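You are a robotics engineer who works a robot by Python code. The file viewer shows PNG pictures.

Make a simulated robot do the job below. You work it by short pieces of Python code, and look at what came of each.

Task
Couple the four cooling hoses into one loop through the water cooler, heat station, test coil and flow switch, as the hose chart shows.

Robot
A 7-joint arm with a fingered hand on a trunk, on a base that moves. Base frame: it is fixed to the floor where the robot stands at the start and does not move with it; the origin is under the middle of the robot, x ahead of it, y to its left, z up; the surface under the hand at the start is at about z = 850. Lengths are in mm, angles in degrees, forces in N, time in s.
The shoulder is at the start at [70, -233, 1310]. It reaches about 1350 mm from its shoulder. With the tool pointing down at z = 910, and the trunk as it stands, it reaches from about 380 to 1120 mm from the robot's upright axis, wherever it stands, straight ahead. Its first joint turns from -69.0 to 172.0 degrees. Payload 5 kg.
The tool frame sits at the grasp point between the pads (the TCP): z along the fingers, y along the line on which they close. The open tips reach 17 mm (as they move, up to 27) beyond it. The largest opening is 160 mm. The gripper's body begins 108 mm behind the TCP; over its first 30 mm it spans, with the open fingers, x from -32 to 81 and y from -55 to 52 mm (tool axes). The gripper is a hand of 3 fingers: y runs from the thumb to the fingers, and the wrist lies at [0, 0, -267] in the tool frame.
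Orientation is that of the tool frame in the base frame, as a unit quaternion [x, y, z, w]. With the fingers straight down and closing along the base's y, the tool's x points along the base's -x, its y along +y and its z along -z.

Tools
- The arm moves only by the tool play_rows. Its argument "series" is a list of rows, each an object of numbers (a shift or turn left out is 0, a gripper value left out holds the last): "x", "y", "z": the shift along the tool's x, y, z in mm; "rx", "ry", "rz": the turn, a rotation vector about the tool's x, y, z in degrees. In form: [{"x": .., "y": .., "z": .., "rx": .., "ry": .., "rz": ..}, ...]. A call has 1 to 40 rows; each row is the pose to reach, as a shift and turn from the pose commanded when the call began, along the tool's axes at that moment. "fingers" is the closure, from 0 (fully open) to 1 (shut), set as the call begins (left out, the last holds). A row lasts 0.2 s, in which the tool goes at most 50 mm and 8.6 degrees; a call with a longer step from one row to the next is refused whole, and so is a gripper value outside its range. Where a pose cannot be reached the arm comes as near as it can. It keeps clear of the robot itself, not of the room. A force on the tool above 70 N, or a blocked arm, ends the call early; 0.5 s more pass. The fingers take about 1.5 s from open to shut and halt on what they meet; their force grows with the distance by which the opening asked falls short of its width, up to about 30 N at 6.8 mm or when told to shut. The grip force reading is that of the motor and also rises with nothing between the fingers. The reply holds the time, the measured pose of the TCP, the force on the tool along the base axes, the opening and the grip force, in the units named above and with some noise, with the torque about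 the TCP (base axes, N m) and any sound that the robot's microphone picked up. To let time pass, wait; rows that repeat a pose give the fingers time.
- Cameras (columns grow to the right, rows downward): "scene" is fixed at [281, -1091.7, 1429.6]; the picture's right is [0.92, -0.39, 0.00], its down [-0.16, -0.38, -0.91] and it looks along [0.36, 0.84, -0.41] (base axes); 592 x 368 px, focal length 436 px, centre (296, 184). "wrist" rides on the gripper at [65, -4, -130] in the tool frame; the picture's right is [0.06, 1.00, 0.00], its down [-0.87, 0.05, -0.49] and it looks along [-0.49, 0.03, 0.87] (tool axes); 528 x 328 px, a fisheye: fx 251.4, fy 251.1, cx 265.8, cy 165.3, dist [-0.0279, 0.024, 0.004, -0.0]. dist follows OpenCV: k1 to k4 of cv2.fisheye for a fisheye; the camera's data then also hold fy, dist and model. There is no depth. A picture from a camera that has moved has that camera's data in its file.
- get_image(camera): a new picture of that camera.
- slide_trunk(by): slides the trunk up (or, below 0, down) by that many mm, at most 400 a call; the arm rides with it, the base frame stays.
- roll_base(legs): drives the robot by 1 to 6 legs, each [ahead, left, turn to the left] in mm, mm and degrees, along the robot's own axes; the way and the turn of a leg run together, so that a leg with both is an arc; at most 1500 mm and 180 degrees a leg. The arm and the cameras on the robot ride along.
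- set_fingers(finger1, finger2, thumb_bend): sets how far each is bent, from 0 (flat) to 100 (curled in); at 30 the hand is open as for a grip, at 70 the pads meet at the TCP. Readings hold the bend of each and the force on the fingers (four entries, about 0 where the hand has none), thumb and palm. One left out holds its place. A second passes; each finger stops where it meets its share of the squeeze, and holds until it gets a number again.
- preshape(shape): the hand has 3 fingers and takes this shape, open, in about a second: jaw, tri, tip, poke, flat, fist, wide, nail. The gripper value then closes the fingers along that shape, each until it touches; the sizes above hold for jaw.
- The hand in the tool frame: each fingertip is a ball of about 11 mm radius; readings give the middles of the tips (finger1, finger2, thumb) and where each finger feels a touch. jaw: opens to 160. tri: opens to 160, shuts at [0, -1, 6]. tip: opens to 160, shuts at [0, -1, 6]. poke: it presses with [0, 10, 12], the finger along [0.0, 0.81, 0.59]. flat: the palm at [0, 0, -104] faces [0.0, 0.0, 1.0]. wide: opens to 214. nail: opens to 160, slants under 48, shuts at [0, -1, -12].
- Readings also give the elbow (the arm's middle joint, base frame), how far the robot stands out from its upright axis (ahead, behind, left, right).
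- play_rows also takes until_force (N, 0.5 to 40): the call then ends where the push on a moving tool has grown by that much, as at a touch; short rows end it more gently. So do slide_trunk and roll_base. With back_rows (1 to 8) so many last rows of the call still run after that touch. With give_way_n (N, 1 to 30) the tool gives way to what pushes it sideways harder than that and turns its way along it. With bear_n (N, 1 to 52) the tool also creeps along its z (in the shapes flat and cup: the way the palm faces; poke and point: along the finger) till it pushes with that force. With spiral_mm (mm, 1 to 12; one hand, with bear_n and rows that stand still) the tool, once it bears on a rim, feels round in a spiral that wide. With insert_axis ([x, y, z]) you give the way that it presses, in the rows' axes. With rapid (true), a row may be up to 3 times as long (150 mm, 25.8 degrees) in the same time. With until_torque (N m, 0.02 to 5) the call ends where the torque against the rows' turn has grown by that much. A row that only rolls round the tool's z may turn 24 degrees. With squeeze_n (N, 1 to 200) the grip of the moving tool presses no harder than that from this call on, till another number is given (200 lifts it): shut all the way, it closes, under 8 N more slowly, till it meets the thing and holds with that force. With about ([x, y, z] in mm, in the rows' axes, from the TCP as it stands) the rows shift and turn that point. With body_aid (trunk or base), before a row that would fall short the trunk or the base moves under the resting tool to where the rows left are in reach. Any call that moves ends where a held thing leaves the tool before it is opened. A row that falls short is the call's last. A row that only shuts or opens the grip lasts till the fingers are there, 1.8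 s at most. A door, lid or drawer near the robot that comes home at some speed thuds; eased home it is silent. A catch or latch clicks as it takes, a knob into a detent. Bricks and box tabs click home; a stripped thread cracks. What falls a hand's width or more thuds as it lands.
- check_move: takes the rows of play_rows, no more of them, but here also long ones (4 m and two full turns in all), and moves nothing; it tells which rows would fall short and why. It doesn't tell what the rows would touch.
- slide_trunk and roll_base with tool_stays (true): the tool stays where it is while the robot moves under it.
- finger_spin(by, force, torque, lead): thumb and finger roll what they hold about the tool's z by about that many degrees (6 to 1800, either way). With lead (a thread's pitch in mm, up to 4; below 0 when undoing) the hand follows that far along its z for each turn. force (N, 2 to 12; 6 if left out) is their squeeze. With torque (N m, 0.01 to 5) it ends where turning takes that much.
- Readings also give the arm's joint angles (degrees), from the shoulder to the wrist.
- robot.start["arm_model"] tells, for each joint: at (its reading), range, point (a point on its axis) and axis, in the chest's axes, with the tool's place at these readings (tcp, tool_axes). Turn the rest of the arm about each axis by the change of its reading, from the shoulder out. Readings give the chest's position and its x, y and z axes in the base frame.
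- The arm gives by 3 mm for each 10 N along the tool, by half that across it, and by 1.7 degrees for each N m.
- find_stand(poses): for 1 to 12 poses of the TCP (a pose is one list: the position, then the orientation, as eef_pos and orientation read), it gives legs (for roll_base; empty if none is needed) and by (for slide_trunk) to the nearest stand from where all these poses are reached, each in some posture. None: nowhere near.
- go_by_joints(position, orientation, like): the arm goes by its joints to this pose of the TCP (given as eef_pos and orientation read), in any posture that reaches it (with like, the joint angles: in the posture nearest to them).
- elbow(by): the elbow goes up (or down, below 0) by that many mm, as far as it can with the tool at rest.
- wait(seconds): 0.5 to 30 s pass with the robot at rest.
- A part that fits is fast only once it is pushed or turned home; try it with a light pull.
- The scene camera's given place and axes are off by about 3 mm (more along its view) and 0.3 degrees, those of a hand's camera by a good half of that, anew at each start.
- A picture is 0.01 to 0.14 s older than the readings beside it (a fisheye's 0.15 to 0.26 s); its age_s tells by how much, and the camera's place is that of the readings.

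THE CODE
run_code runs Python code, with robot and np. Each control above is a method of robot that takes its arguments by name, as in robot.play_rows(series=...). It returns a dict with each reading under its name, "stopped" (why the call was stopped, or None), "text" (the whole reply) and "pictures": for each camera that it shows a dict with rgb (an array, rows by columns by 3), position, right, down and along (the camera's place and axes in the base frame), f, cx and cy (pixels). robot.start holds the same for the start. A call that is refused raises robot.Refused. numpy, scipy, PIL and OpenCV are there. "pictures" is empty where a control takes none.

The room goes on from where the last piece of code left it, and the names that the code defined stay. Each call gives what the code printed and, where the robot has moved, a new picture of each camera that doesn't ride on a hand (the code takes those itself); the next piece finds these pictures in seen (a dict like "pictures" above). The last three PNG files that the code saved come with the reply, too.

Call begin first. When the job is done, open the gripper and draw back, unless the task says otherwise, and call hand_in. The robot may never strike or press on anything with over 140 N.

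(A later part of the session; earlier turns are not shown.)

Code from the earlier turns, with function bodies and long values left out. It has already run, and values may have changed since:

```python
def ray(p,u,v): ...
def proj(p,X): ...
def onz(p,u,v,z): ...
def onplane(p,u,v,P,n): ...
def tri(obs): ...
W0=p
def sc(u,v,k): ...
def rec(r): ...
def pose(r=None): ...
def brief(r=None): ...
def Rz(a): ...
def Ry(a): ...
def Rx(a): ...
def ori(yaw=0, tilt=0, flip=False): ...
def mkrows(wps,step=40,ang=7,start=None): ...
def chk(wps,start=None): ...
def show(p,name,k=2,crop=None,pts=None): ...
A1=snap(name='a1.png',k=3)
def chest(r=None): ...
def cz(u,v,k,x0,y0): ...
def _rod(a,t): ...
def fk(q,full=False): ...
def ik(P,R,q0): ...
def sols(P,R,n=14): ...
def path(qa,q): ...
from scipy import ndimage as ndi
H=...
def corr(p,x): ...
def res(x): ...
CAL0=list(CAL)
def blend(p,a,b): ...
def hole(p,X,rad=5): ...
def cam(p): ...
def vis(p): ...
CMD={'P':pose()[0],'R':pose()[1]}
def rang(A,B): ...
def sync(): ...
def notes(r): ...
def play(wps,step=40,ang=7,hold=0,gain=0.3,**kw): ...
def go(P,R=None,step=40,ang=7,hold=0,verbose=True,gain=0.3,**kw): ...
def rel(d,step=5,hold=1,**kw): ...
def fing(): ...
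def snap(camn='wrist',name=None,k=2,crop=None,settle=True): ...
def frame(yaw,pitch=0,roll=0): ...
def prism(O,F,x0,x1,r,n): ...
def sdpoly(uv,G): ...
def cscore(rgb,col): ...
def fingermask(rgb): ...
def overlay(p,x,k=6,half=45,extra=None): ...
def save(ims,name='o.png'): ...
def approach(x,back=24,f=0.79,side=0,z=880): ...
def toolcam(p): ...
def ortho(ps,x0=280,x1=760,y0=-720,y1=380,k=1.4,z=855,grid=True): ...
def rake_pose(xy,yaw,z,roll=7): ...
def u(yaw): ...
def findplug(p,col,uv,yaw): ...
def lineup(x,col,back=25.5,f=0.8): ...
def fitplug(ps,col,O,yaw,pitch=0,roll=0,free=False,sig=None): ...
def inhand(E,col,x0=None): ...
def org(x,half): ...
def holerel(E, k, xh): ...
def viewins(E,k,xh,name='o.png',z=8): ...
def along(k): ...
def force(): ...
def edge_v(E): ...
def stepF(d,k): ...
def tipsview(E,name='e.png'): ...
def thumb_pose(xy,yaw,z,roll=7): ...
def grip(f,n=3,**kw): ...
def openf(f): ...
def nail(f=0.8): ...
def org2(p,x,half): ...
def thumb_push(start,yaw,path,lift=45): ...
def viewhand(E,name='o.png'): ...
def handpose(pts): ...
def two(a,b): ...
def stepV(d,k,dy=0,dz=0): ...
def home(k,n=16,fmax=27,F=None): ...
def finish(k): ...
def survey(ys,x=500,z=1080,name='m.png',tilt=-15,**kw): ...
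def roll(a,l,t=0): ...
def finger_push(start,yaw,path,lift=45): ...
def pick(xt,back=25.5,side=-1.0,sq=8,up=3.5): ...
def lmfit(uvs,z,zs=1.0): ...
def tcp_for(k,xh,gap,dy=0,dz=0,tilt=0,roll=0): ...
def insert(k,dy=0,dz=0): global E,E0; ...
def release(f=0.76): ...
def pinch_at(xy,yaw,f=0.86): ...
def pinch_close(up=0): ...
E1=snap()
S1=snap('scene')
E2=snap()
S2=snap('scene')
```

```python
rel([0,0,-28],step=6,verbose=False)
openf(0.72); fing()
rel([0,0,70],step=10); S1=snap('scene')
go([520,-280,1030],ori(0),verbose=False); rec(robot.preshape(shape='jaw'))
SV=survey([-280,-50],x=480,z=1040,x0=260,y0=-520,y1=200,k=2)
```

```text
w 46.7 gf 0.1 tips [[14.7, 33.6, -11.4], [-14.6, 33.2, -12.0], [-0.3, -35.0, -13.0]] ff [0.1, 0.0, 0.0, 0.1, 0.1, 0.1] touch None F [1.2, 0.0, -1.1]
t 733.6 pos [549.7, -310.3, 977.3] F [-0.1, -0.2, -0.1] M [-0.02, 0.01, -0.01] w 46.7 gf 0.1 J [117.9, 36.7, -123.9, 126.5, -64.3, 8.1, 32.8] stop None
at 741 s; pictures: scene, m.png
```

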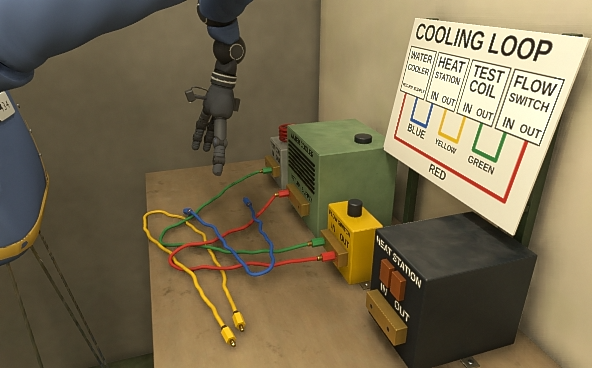

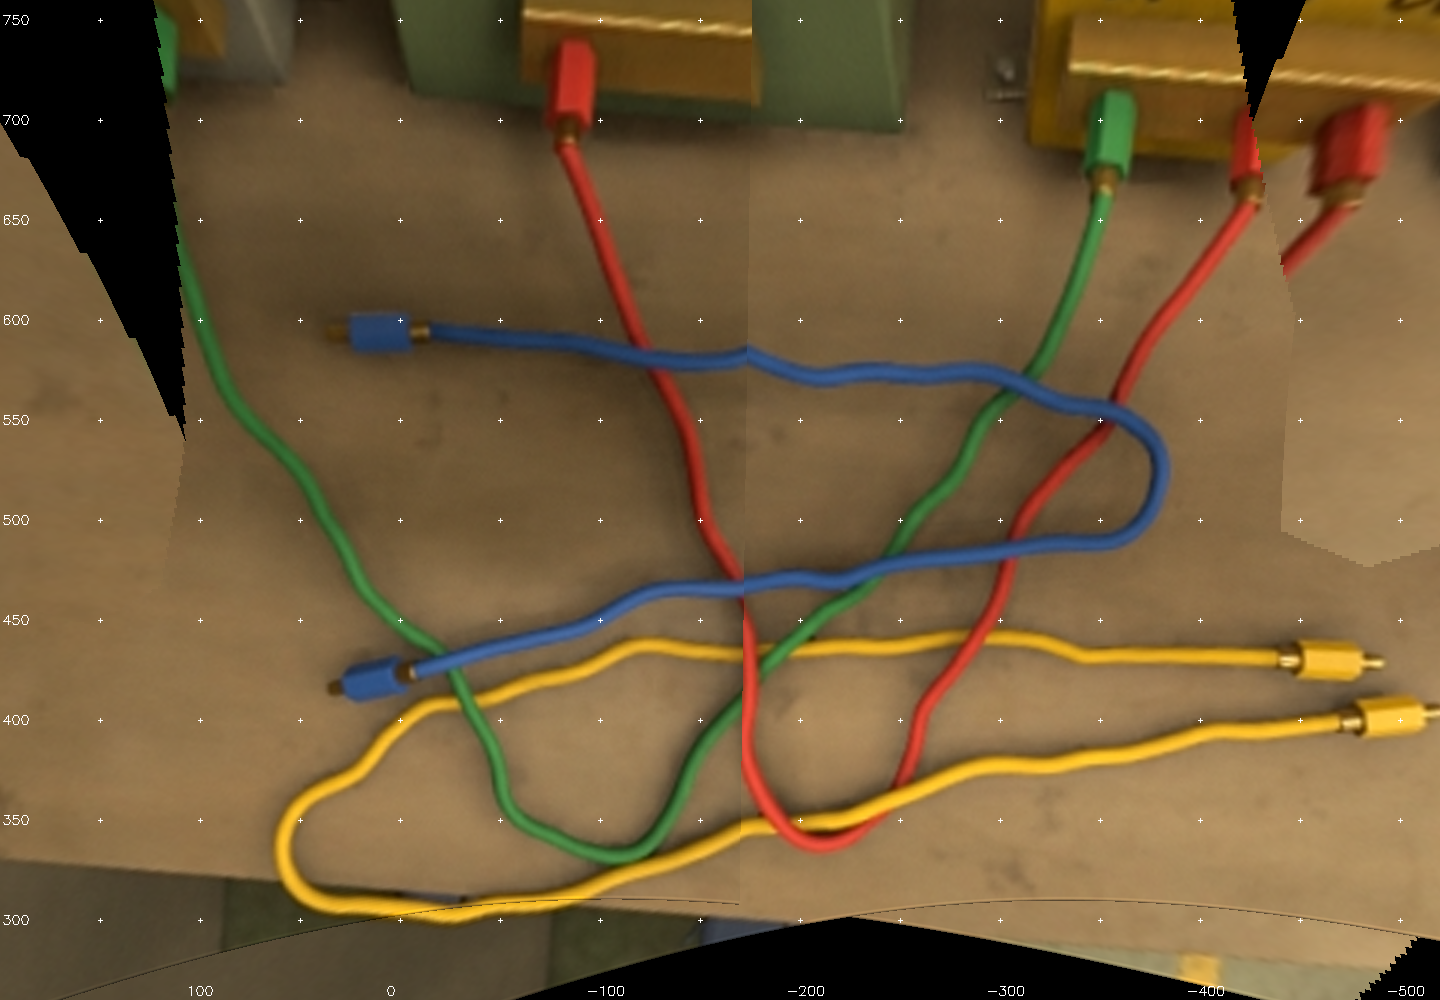

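```python
go([580,-10,960],ori(88),hold=1); nail(0.8); E=snap()
xb2=fitplug(E,'b',[594,24,858],90); xb2=fitplug(E,'b',xb2[:3],xb2[3]); print(xb2)
xt=lineup(xb2,'b',back=25.5)
```

```text
t 743.9 pos [579.6, -9.3, 960.2] F [-0.7, 0.4, 0.2] M [0.0, 0.01, 0.01] w 158.9 gf 0.0 J [117.6, 2.9, -122.9, 108.9, -52.5, 16.7, 15.2] stop None
[591.13  23.15 858.    92.01   0.    -0.02]
t 751.0 pos [591.9, -2.0, 890.7] F [-0.6, 0.0, -0.4] M [-0.01, 0.01, -0.02] w 32.7 gf 0.0 J [112.7, 0.2, -126.8, 105.2, -49.6, 13.1, 10.1] stop None
[590.36  23.66 858.    92.07  -0.     0.3 ]
t 752.2 pos [590.9, -1.3, 872.4] F [0.4, -0.4, 0.6] M [0.01, 0.02, 0.01] w 32.7 gf 0.0 J [111.3, -0.1, -127.4, 104.9, -49.3, 11.8, 10.0] stop None
rel [ 24.98  -1.18 -14.16  -0.3   -0.     0.11]
at 753 s; pictures: scene, o.png
```

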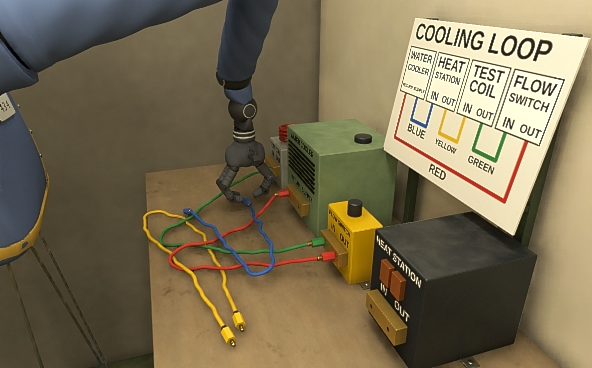

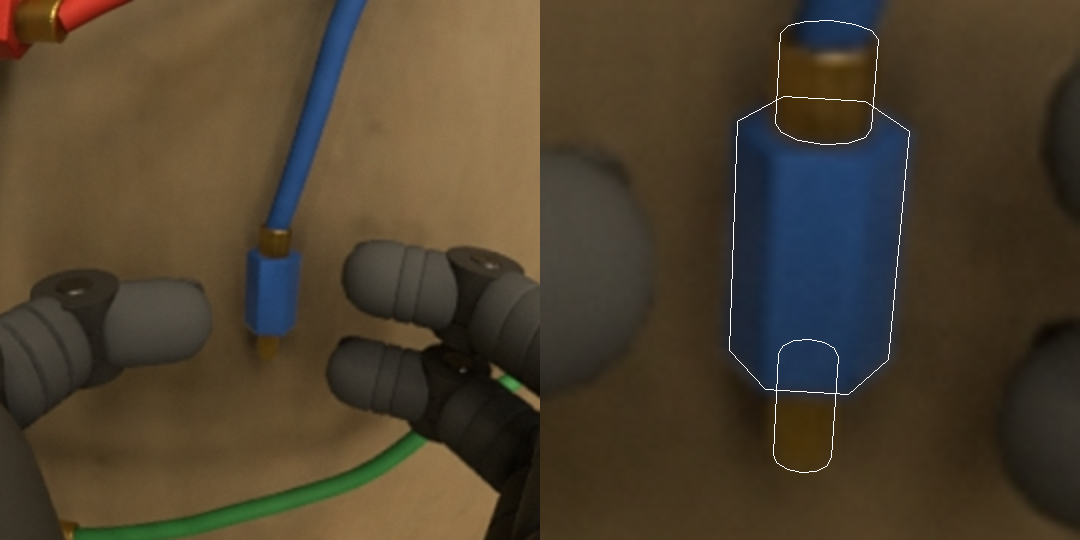

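```python
ok=pick(xt,back=25.5);print(ok)
if ok:
    W=[([585,-10,940],ori(85)),([600,-90,1040],ori(60)),([620,-230,1130],ori(30)),([620,-400,1160],ori(0)),([600,-560,1090],ori(-15)),([585,-600,980],ori(-10))]
    print(chk(W,start=(CMD['P'],CMD['R'])))
    SS=[]
    for P,R in W[:4]:
        r=go(P,R,step=12,ang=4,verbose=False); SS.append(snap('scene'))
        if r['stopped']: break
    fing()
    save([show(s,None,2,(130,100,400,368)) for s in SS[1:]],'s.png')
```

```text
NOTE ["stopped in row 10: the force on the tool changed by as much as was asked; the commanded pose now lies on the row's line, as far along as the tool got"]
touch z 848.1
w 7.4 gf 5.3 tips [[15.0, 10.1, -10.1], [-14.9, 15.4, -11.8], [-0.2, -19.6, -13.2]] ff [1.0, 2.3, 0.0, 0.1, 6.2, 0.0] touch [[11.9, 1.4, -7.2], [-16.1, 8.1, -6.5], [0.8, -11.4, -8.6]] F [-0.1, -1.1, 0.8]
w 5.6 gf 8.4 tips [[15.0, 10.1, -10.1], [-14.3, 14.4, -12.1], [-0.4, -17.9, -12.8]] ff [2.1, 3.7, 0.0, 0.1, 8.1, 0.0] touch [[12.4, 1.6, -6.8], [-18.5, 6.9, -5.0], [0.4, -9.8, -5.3]] F [-0.3, 0.1, 0.0]
w 3.6 gf 21.8 tips [[15.4, 10.5, -10.2], [-15.0, 14.3, -11.6], [-0.6, -16.4, -12.6]] ff [7.7, 9.2, 0.0, 0.0, 19.5, 0.0] touch [[10.9, 1.9, -4.4], [-16.3, 6.6, -4.4], [-1.5, -8.4, -3.9]] F [0.7, -0.7, 0.2]
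True
every row is in reach
fingertips at the last pose, as now bent (base frame): [[571.0, -585.0, 991.0], [601.0, -587.0, 992.0], [581.0, -615.0, 994.0]]
w 2.9 gf 22.1 tips [[14.7, 8.7, -9.3], [-15.0, 14.3, -11.6], [-0.6, -16.4, -12.6]] ff [10.7, 9.6, 0.0, 0.1, 21.5, 0.0] touch [[9.9, 1.7, -3.5], [-14.2, 6.2, -3.6], [0.6, -9.1, -4.6]] F [0.2, 1.0, -0.5]
at 773 s; pictures: scene, s.png
```

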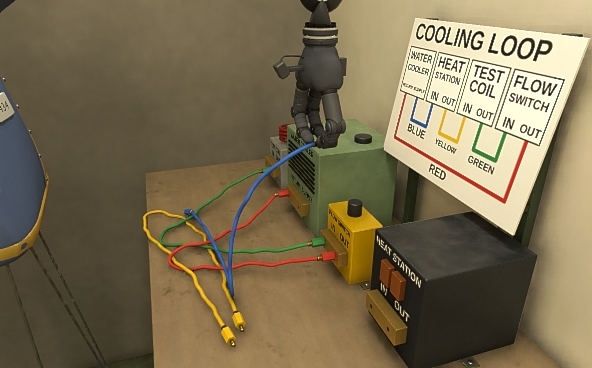

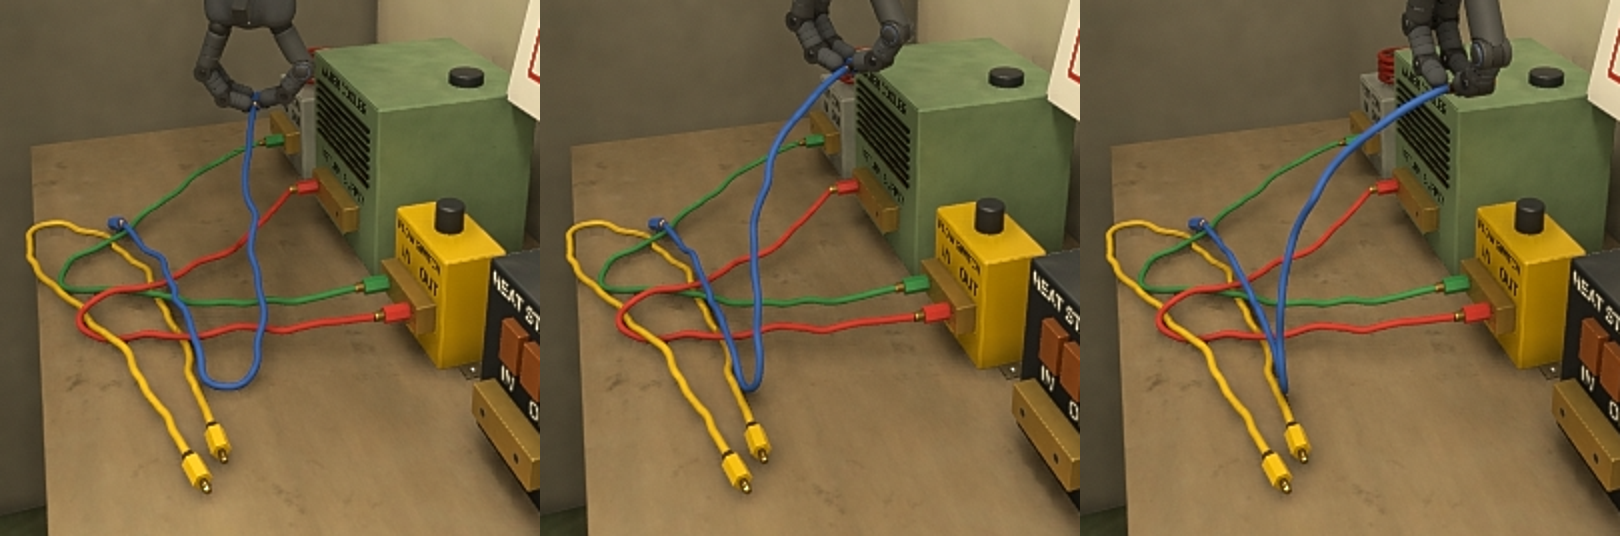

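```python
SS=[]
for P,R in [([610,-540,1090],ori(-15)),([590,-590,990],ori(-10))]:
    r=go(P,R,step=12,ang=4,verbose=False); SS.append(snap('scene'))
xh=np.array([26.5,-1.3,4,-0.8,0,0])
P,R=tcp_for('hIN',xh,25,tilt=2.5)
go(P,R,step=8,hold=1); fing(); SS.append(snap('scene'))
E=snap(); viewhand(E)
save([show(s,None,2,(130,100,400,368)) for s in SS],'s.png')
```

```text
t 781.8 pos [580.3, -568.5, 903.7] F [-0.1, -1.0, -0.1] M [0.0, 0.03, -0.03] w 2.9 gf 21.9 J [114.9, 61.7, -129.3, 117.9, -68.4, -0.3, 56.4] stop None
w 2.9 gf 21.9 tips [[14.6, 9.5, -10.3], [-15.0, 14.3, -11.6], [-0.6, -16.4, -12.6]] ff [11.5, 9.6, 0.0, 0.1, 22.2, 0.1] touch [[9.8, 1.7, -3.5], [-13.8, 5.3, -3.4], [-0.8, -9.0, -4.7]] F [-0.1, -1.0, -0.1]
at 782 s; pictures: scene, o.png, s.png
```

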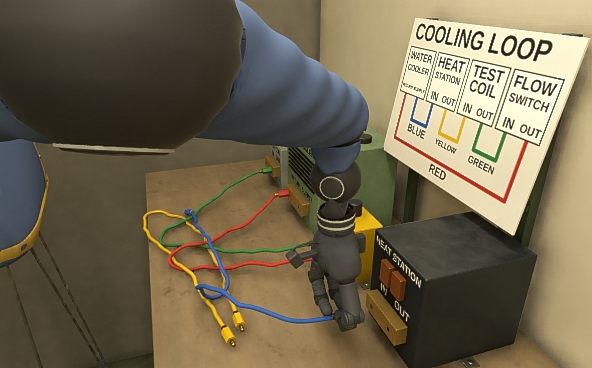

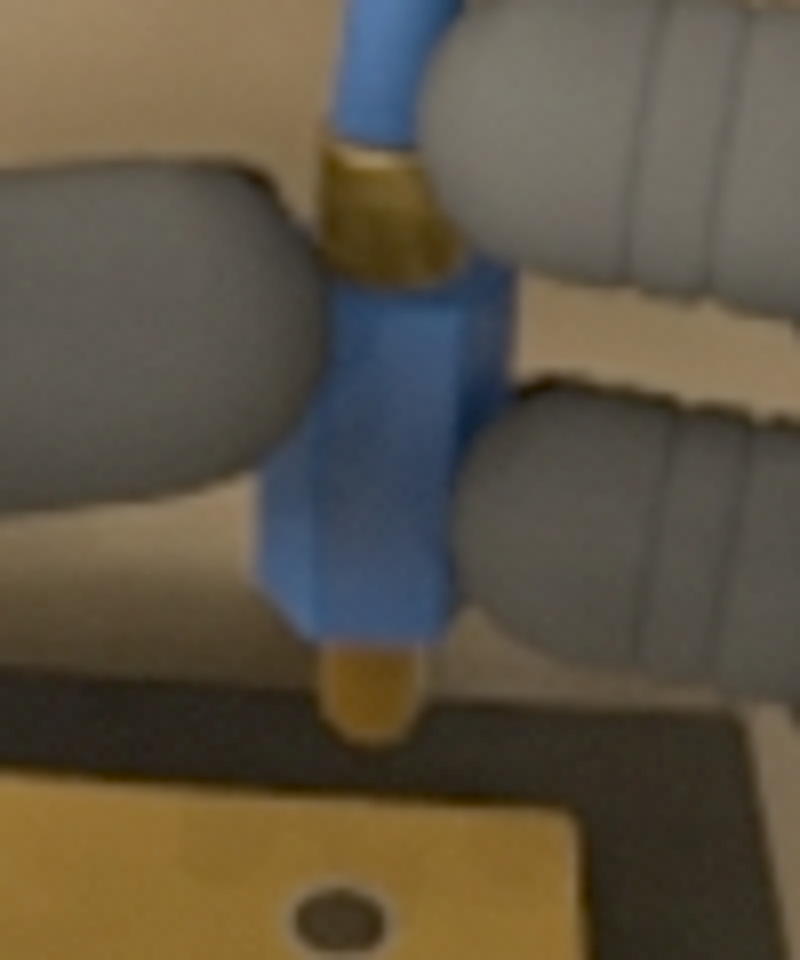

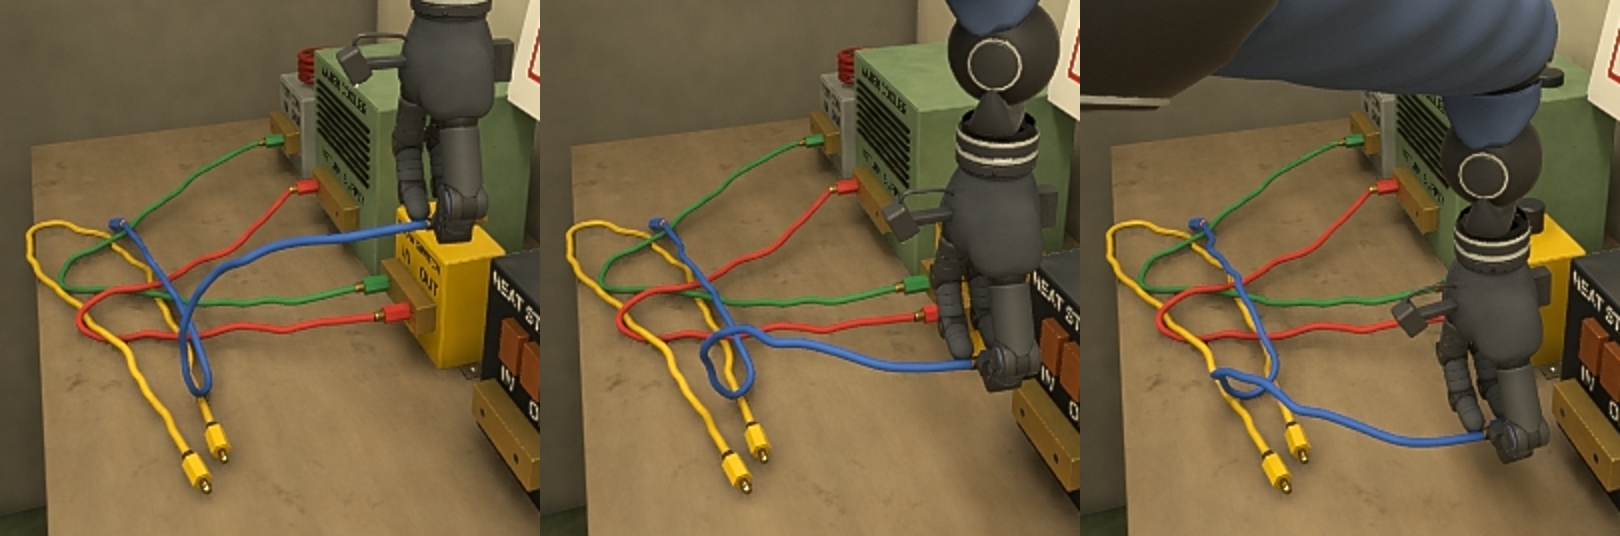

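```python
a1=cam(A1); c15=cam(CAL0[15]); c16=cam(CAL0[16]); w0=W0
show(a1,'t1.png',8,(150,160,230,210)); show(c16,'t2.png',8,(250,235,330,300))
xh=handpose([(378,158),(392,305),(376,640),(371,747)])
P,R=tcp_for('hIN',xh,6,dz=0.3,tilt=2.5); go(P,R,step=5,ang=3,hold=2)
E=snap(); viewins(E,'hIN',xh); fing()
```

```text
touch [[  9.53   2.1   -2.77]
 [-14.     6.07  -3.7 ]
 [ -0.9   -9.47  -5.07]]
[27.68 -0.87  4.15  1.91  2.3   0.  ] [ 0.5 -1.7 -1.1  1.5  1.1  0.7 -0.6 -0.5 -0.7  0.3]
t 785.1 pos [598.7, -568.1, 907.4] F [0.1, 0.1, -0.2] M [0.0, 0.03, -0.04] w 2.9 gf 22.0 J [114.0, 59.7, -128.4, 114.1, -69.2, 3.4, 57.6] stop None
w 2.9 gf 22.4 tips [[14.6, 9.5, -10.3], [-15.0, 14.3, -11.6], [-0.6, -16.4, -12.6]] ff [10.9, 9.9, 0.0, 0.1, 22.1, 0.0] touch [[10.0, 1.5, -2.8], [-14.7, 6.3, -4.0], [-0.3, -9.7, -5.3]] F [0.1, 0.3, -0.8]
at 786 s; pictures: scene, t1.png, t2.png, o.png
```

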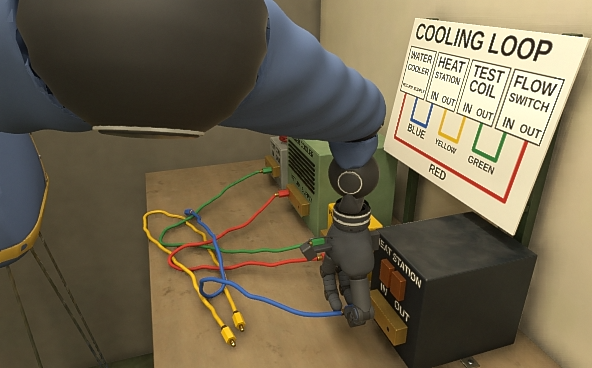

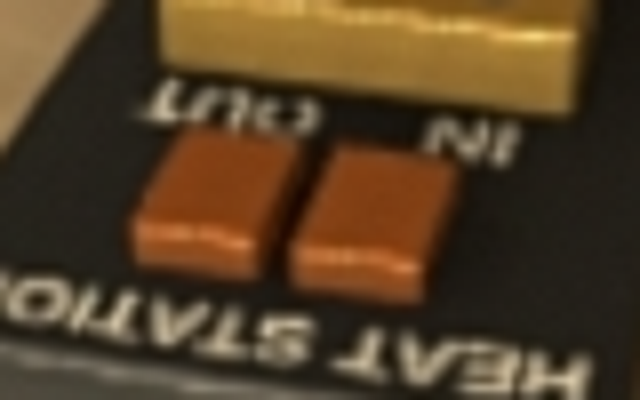

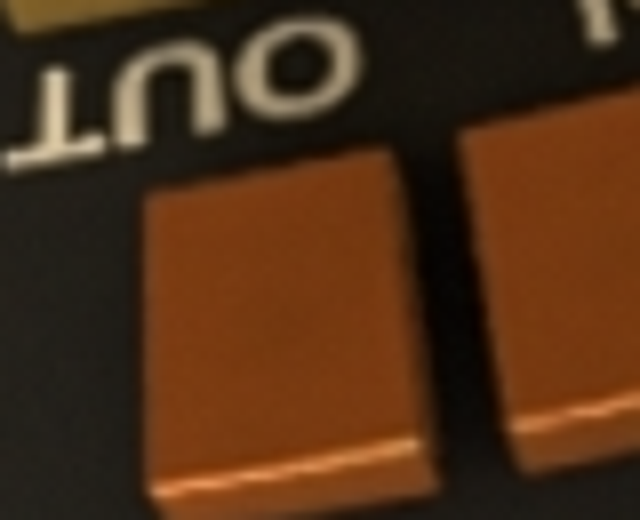

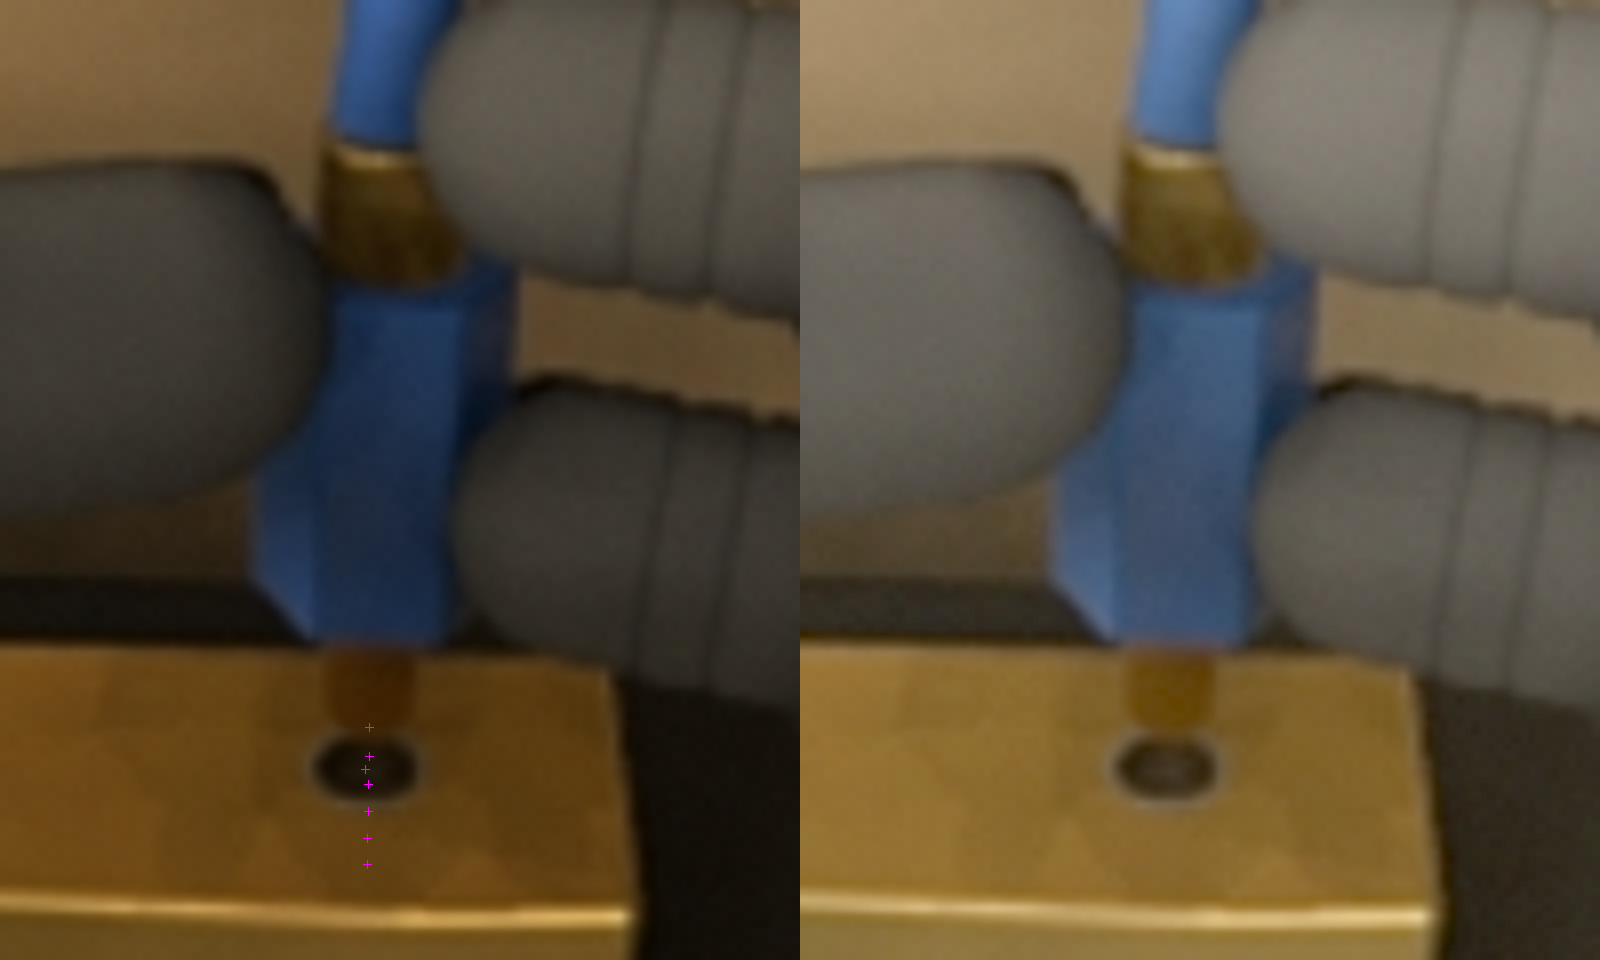

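```python
print(tri([(a1,*cz(133,225,8,150,160)),(c16,*cz(152,492,8,250,235))]),tri([(a1,*cz(255,240,8,150,160)),(c16,*cz(420,440,8,250,235))]),tri([(a1,*cz(180,125,8,150,160)),(c16,*cz(145,197,8,250,235))]))
H['hIN'][2]=910.0
ok=insert('hIN',dz=-1.3)
```

```text
(array([ 651.08, -634.74, 1008.16]), [0.4, 0.4]) (array([ 652.93, -608.02, 1007.5 ]), [0.1, 0.1]) (array([ 649.04, -635.19,  971.38]), [1.1, 1.1])
  NOTE ["stopped in row 14: the force on the tool changed by as much as was asked; the commanded pose now lies on the row's line, as far along as the tool got"]
[ 5.25 -1.52 -0.52] [ 0.21  1.35 -0.08]
w 2.8 gf 21.8 tips [[15.3, 9.8, -9.6], [-15.0, 14.3, -11.6], [-0.6, -16.4, -12.6]] ff [10.6, 12.1, 0.1, 0.0, 22.1, 0.0] touch [[9.8, 2.1, -3.3], [-18.9, 7.2, -4.3], [-1.7, -9.0, -5.0]] F [0.7, 0.9, -0.4]
+1.5 +0.4 +0.0 [ 5.34 -1.42 -0.92] [-3.39  1.68  0.44] [-2.1, -3.9, -5.2] 2.0
+1.5 +0.3 +0.0 [ 8.49 -0.84  0.38] [-4.44 -0.09  0.77] [-1.5, -3.8, -3.8] 2.0
+1.5 +0.0 +0.0 [ 8.57  0.38 -0.66] [-5.28  0.26  1.87] [-2.1, -4.5, -4.0] 1.4
+1.5 +0.0 +0.4 [ 9.06  0.71 -0.64] [-6.88 -0.38  1.21] [-2.1, -4.0, -3.5] 1.4
+1.5 +0.0 +0.2 [10.28 -0.58 -0.51] [-9.3   0.36 -0.9 ] [-1.9, -4.0, -4.0] 1.9
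+1.5 +0.0 +0.0 [10.77 -0.64 -0.72] [-12.34   1.04   1.07] [-2.3, -4.4, -3.8] 1.9
+1.5 +0.0 +0.0 [11.43  0.01  0.59] [-14.73  -0.23   1.19] [-2.6, -3.8, -3.4] 1.9
+1.5 +0.0 +0.0 [11.73 -0.06  0.38] [-16.99   0.24   2.33] [-2.8, -3.8, -4.5] 2.0
  NOTE ['heard: snap']
+1.5 +0.0 +0.5 [15.15 -0.19  0.48] [-12.89   0.24   0.66] [-2.9, -3.7, -4.1] 2.0
home True
w 2.0 gf 25.9 tips [[15.2, 9.4, -10.5], [-15.0, 14.3, -11.6], [-0.1, -17.4, -11.4]] ff [13.4, 14.0, 0.0, 0.0, 28.3, 0.0] touch [[11.0, 3.0, -2.9], [-15.1, 6.6, -3.7], [-0.4, -8.3, -4.1]] F [-11.6, 1.1, 0.3]
at 798 s; pictures: scene, o.png
```

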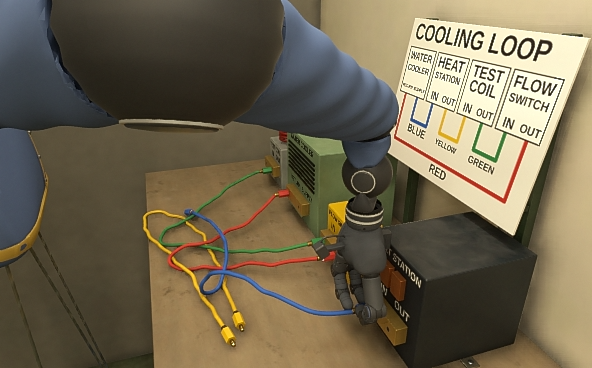

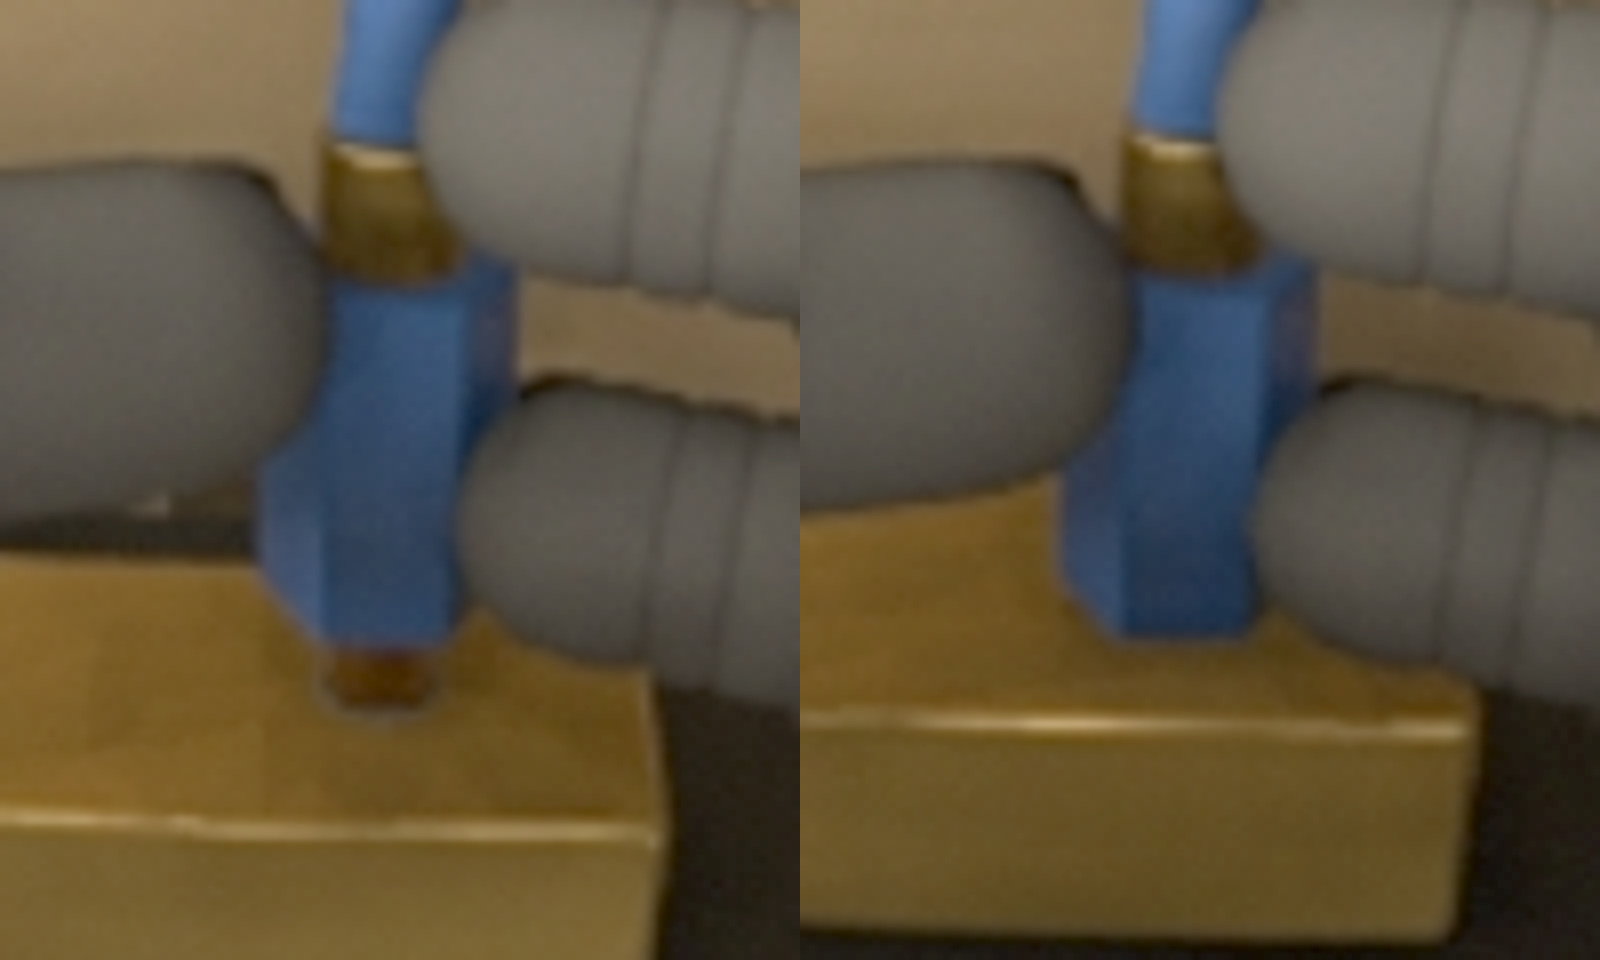

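```python
finish('hIN'); ok=release(0.78)
E1=snap(); show(E1,'e1.png',2)
if ok:
    go([530,-520,1060],ori(0),verbose=False); rec(robot.preshape(shape='jaw'))
    SV=survey([-450,-250,-50],x=480,x0=220,y1=250,k=1.6)
```

```text
+1.4 +0.0 +0.0 [15.26 -0.2   0.58] [-12.97   1.5    0.3 ] [-3.1, -4.2, -3.9] 2.0
+1.4 +0.0 +0.0 [15.39 -0.39  0.59] [-19.71   1.65   0.97] [-3.4, -3.8, -4.2] 2.0
-1.8 +0.0 +0.0 [15.38 -0.39  0.78] [-15.78   1.05   1.47] [-3.2, -4.5, -4.9] 2.0
-1.8 +0.0 +0.0 [15.37 -0.29  0.88] [-8.58 -0.87  0.25] [-2.7, -4.1, -4.4] 2.0
-1.8 +0.0 +0.0 [15.26 -0.2   0.98] [-3.57  0.33 -0.88] [-3.8, -3.8, -3.9] 1.9
-1.8 +0.0 +0.0 [15.82  1.45  1.66] [ 1.86 -1.3   0.27] [-3.3, -3.1, -3.9] 1.9
-1.8 +0.0 +0.0 [15.5   1.63  1.65] [ 7.55 -1.03 -0.93] [-3.1, -2.8, -4.3] 1.9
edge pushed/pulled 209.91 209.91 pull 7.546759102370519
+1.3 +0.0 +0.0 [15.48  1.75  1.55] [ 6.46 -2.42  1.2 ] [-4.0, -3.1, -4.0] 1.9
+1.3 +0.0 +0.0 [15.5   1.73  1.57] [ 1.49 -1.04 -0.58] [-2.2, -2.3, -4.1] 1.9
+1.3 +0.0 +0.0 [15.6   1.74  1.57] [-4.22 -0.27 -0.74] [-2.9, -3.0, -4.3] 1.6
w 34.5 gf 0.0 tips [[15.0, 28.4, -12.0], [-15.2, 27.8, -12.7], [-0.1, -30.2, -12.5]] ff [0.0, 0.0, 0.0, 0.0, 0.0, 0.0] touch None F [-0.4, -0.6, 0.0]
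t 811.4 pos [616.1, -569.0, 942.4] F [-1.0, -0.1, 1.0] M [0.0, 0.02, 0.01] w 34.5 gf 0.0 J [115.2, 59.3, -125.5, 112.3, -72.5, 6.0, 56.5] stop None
t 812.6 pos [585.6, -566.1, 987.2] F [1.0, 0.9, 0.2] M [-0.02, 0.01, 0.02] w 34.5 gf 0.2 J [119.7, 61.7, -124.5, 117.0, -76.5, 7.9, 58.6] stop None
at 821 s; pictures: scene, e1.png, m.png
```

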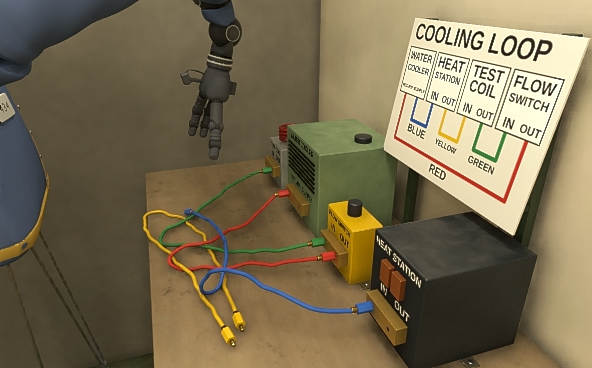

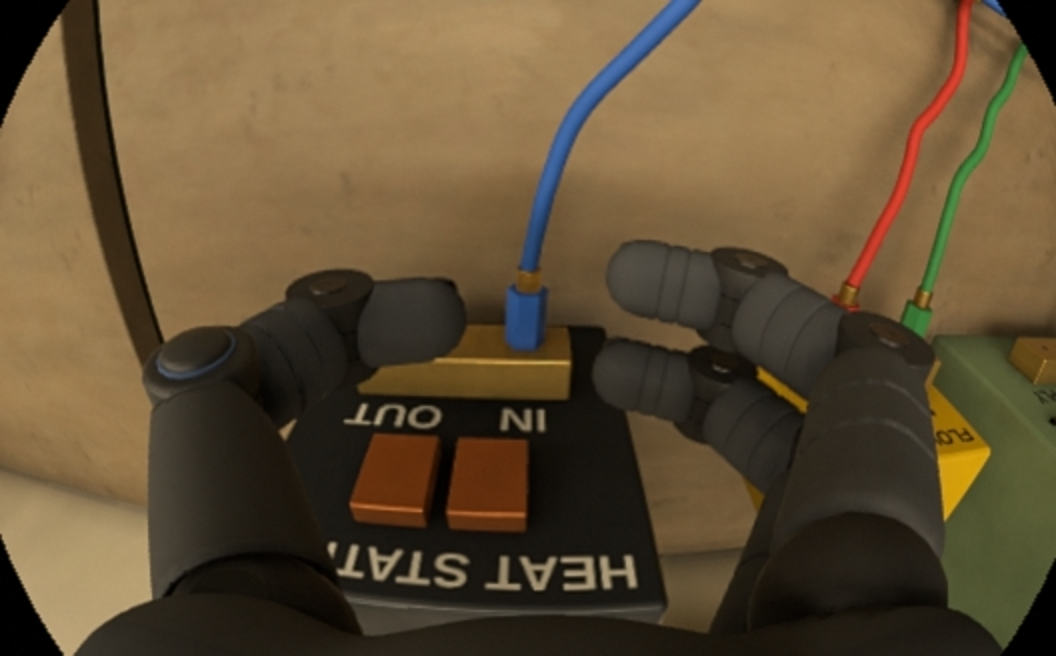

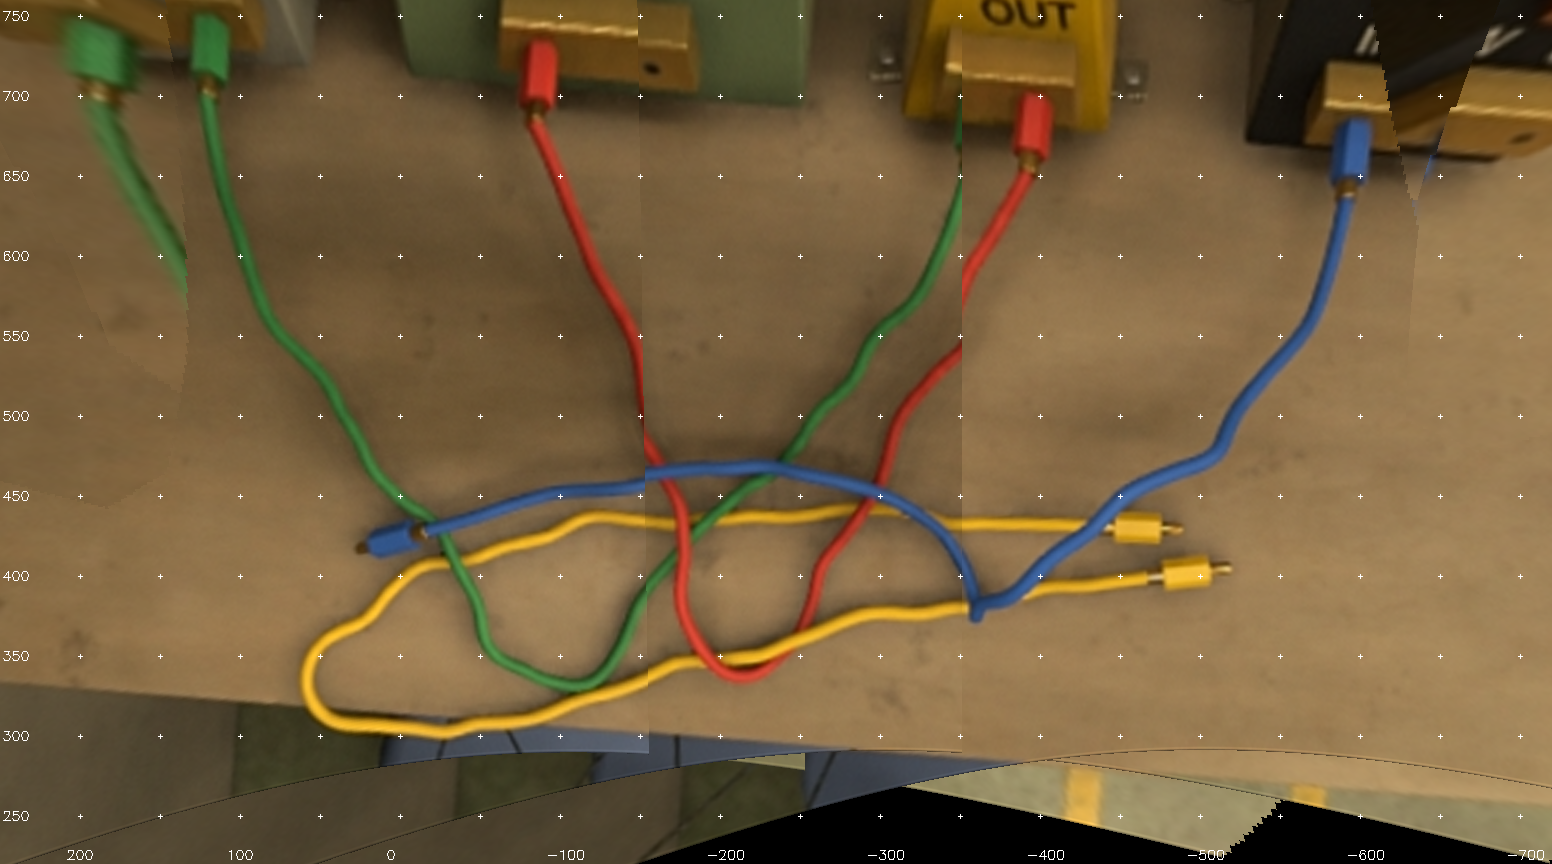

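```python
go([400,-60,990],ori(0,0),hold=1,verbose=False); Va=snap()
go([560,-60,990],ori(0,-25),hold=1,verbose=False); Vb=snap()
def hose3d(views,col,ys,xr,zr=(852,930)):
    S=[ndi.gaussian_filter((cscore(v['rgb'],col)>0.55)*1.,1.5) for v in views]; out=[]
    for y in ys:
        X,Z=np.meshgrid(np.arange(*xr,0.5),np.arange(*zr,0.5),indexing='ij'); W=np.stack([X.ravel(),np.full(X.size,y),Z.ravel()],1); sc_=1
        for v,s in zip(views,S):
            uv=proj(v,W); sc_=sc_*ndi.map_coordinates(s,[uv[:,1],uv[:,0]],order=1)
        w=np.clip(sc_-0.6*sc_.max(),0,None); out.append((W*w[:,None]).sum(0)/max(w.sum(),1e-9)); print(out[-1].round(1),round(sc_.max(),2))
    return np.array(out)
B3=hose3d([Va,Vb],'b',[-130,-110,-90,-70,-50,-30],(410,500))
save([show(Va,None,2,(100,0,450,300)),show(Vb,None,2,(100,0,450,300))])
```

```text
[ 454.8 -130.   896.5] 0.93
[ 453.7 -110.   888.9] 0.88
[451.2 -90.  882.9] 0.91
[445.6 -70.  880.2] 0.93
[438.8 -50.  877.4] 0.92
[432.5 -30.  873.8] 0.96
at 826 s; pictures: scene, o.png
```

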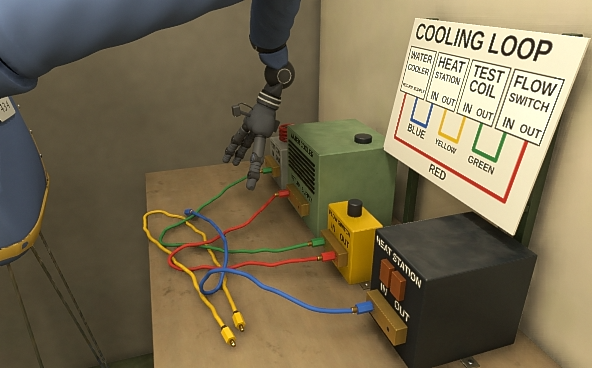

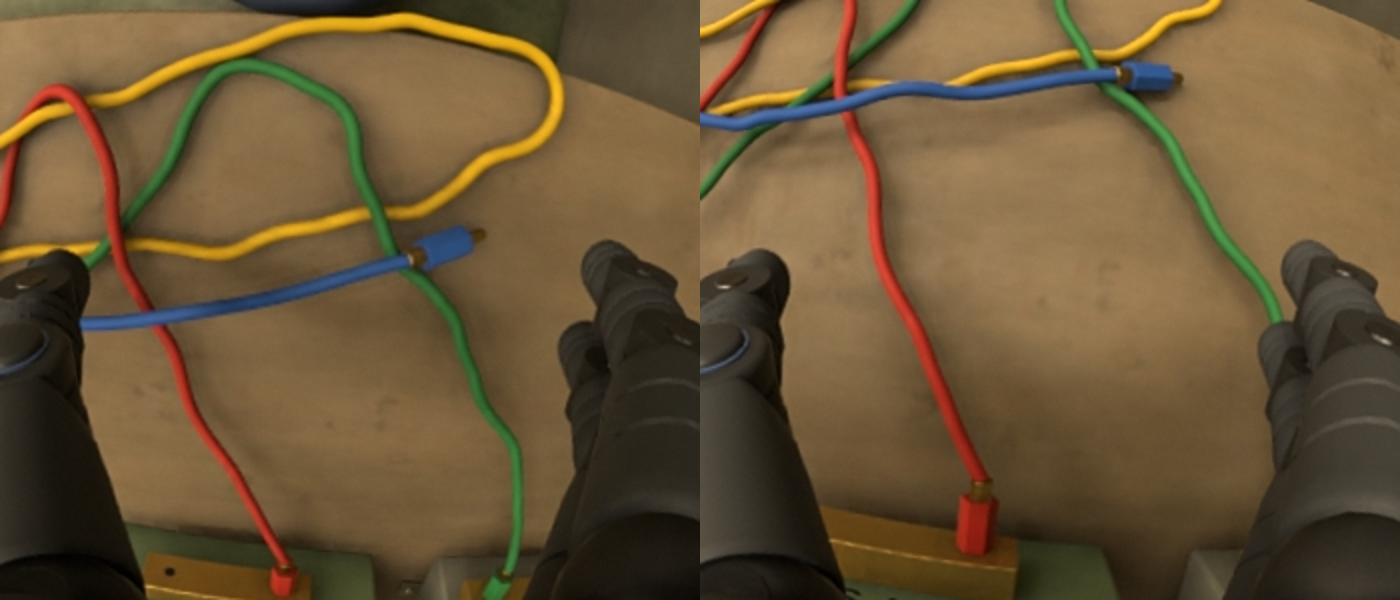

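```python
go([450,-65,960],ori(108,-8),verbose=False); nail(0.86)
go([444,-65,900],ori(108,-8),step=10,verbose=False)
go([444,-65,874.5],ori(108,-8),step=5,hold=1)
E=snap(); show(E,'e.png',3,None,proj(E,B3)); fing()
```

```text
t 837.4 pos [443.5, -64.8, 875.7] F [-0.2, 0.6, -1.1] M [-0.02, 0.0, 0.0] w 23.1 gf 0.0 J [116.4, -4.4, -128.2, 124.4, -51.0, 3.5, 11.6] stop None
w 23.1 gf 0.0 tips [[14.8, 22.1, -11.7], [-15.0, 22.5, -12.5], [0.1, -22.2, -14.5]] ff [0.1, 0.0, 0.0, 0.0, 0.0, 0.1] touch None F [-0.4, -0.3, -0.1]
at 838 s; pictures: scene, e.png
```

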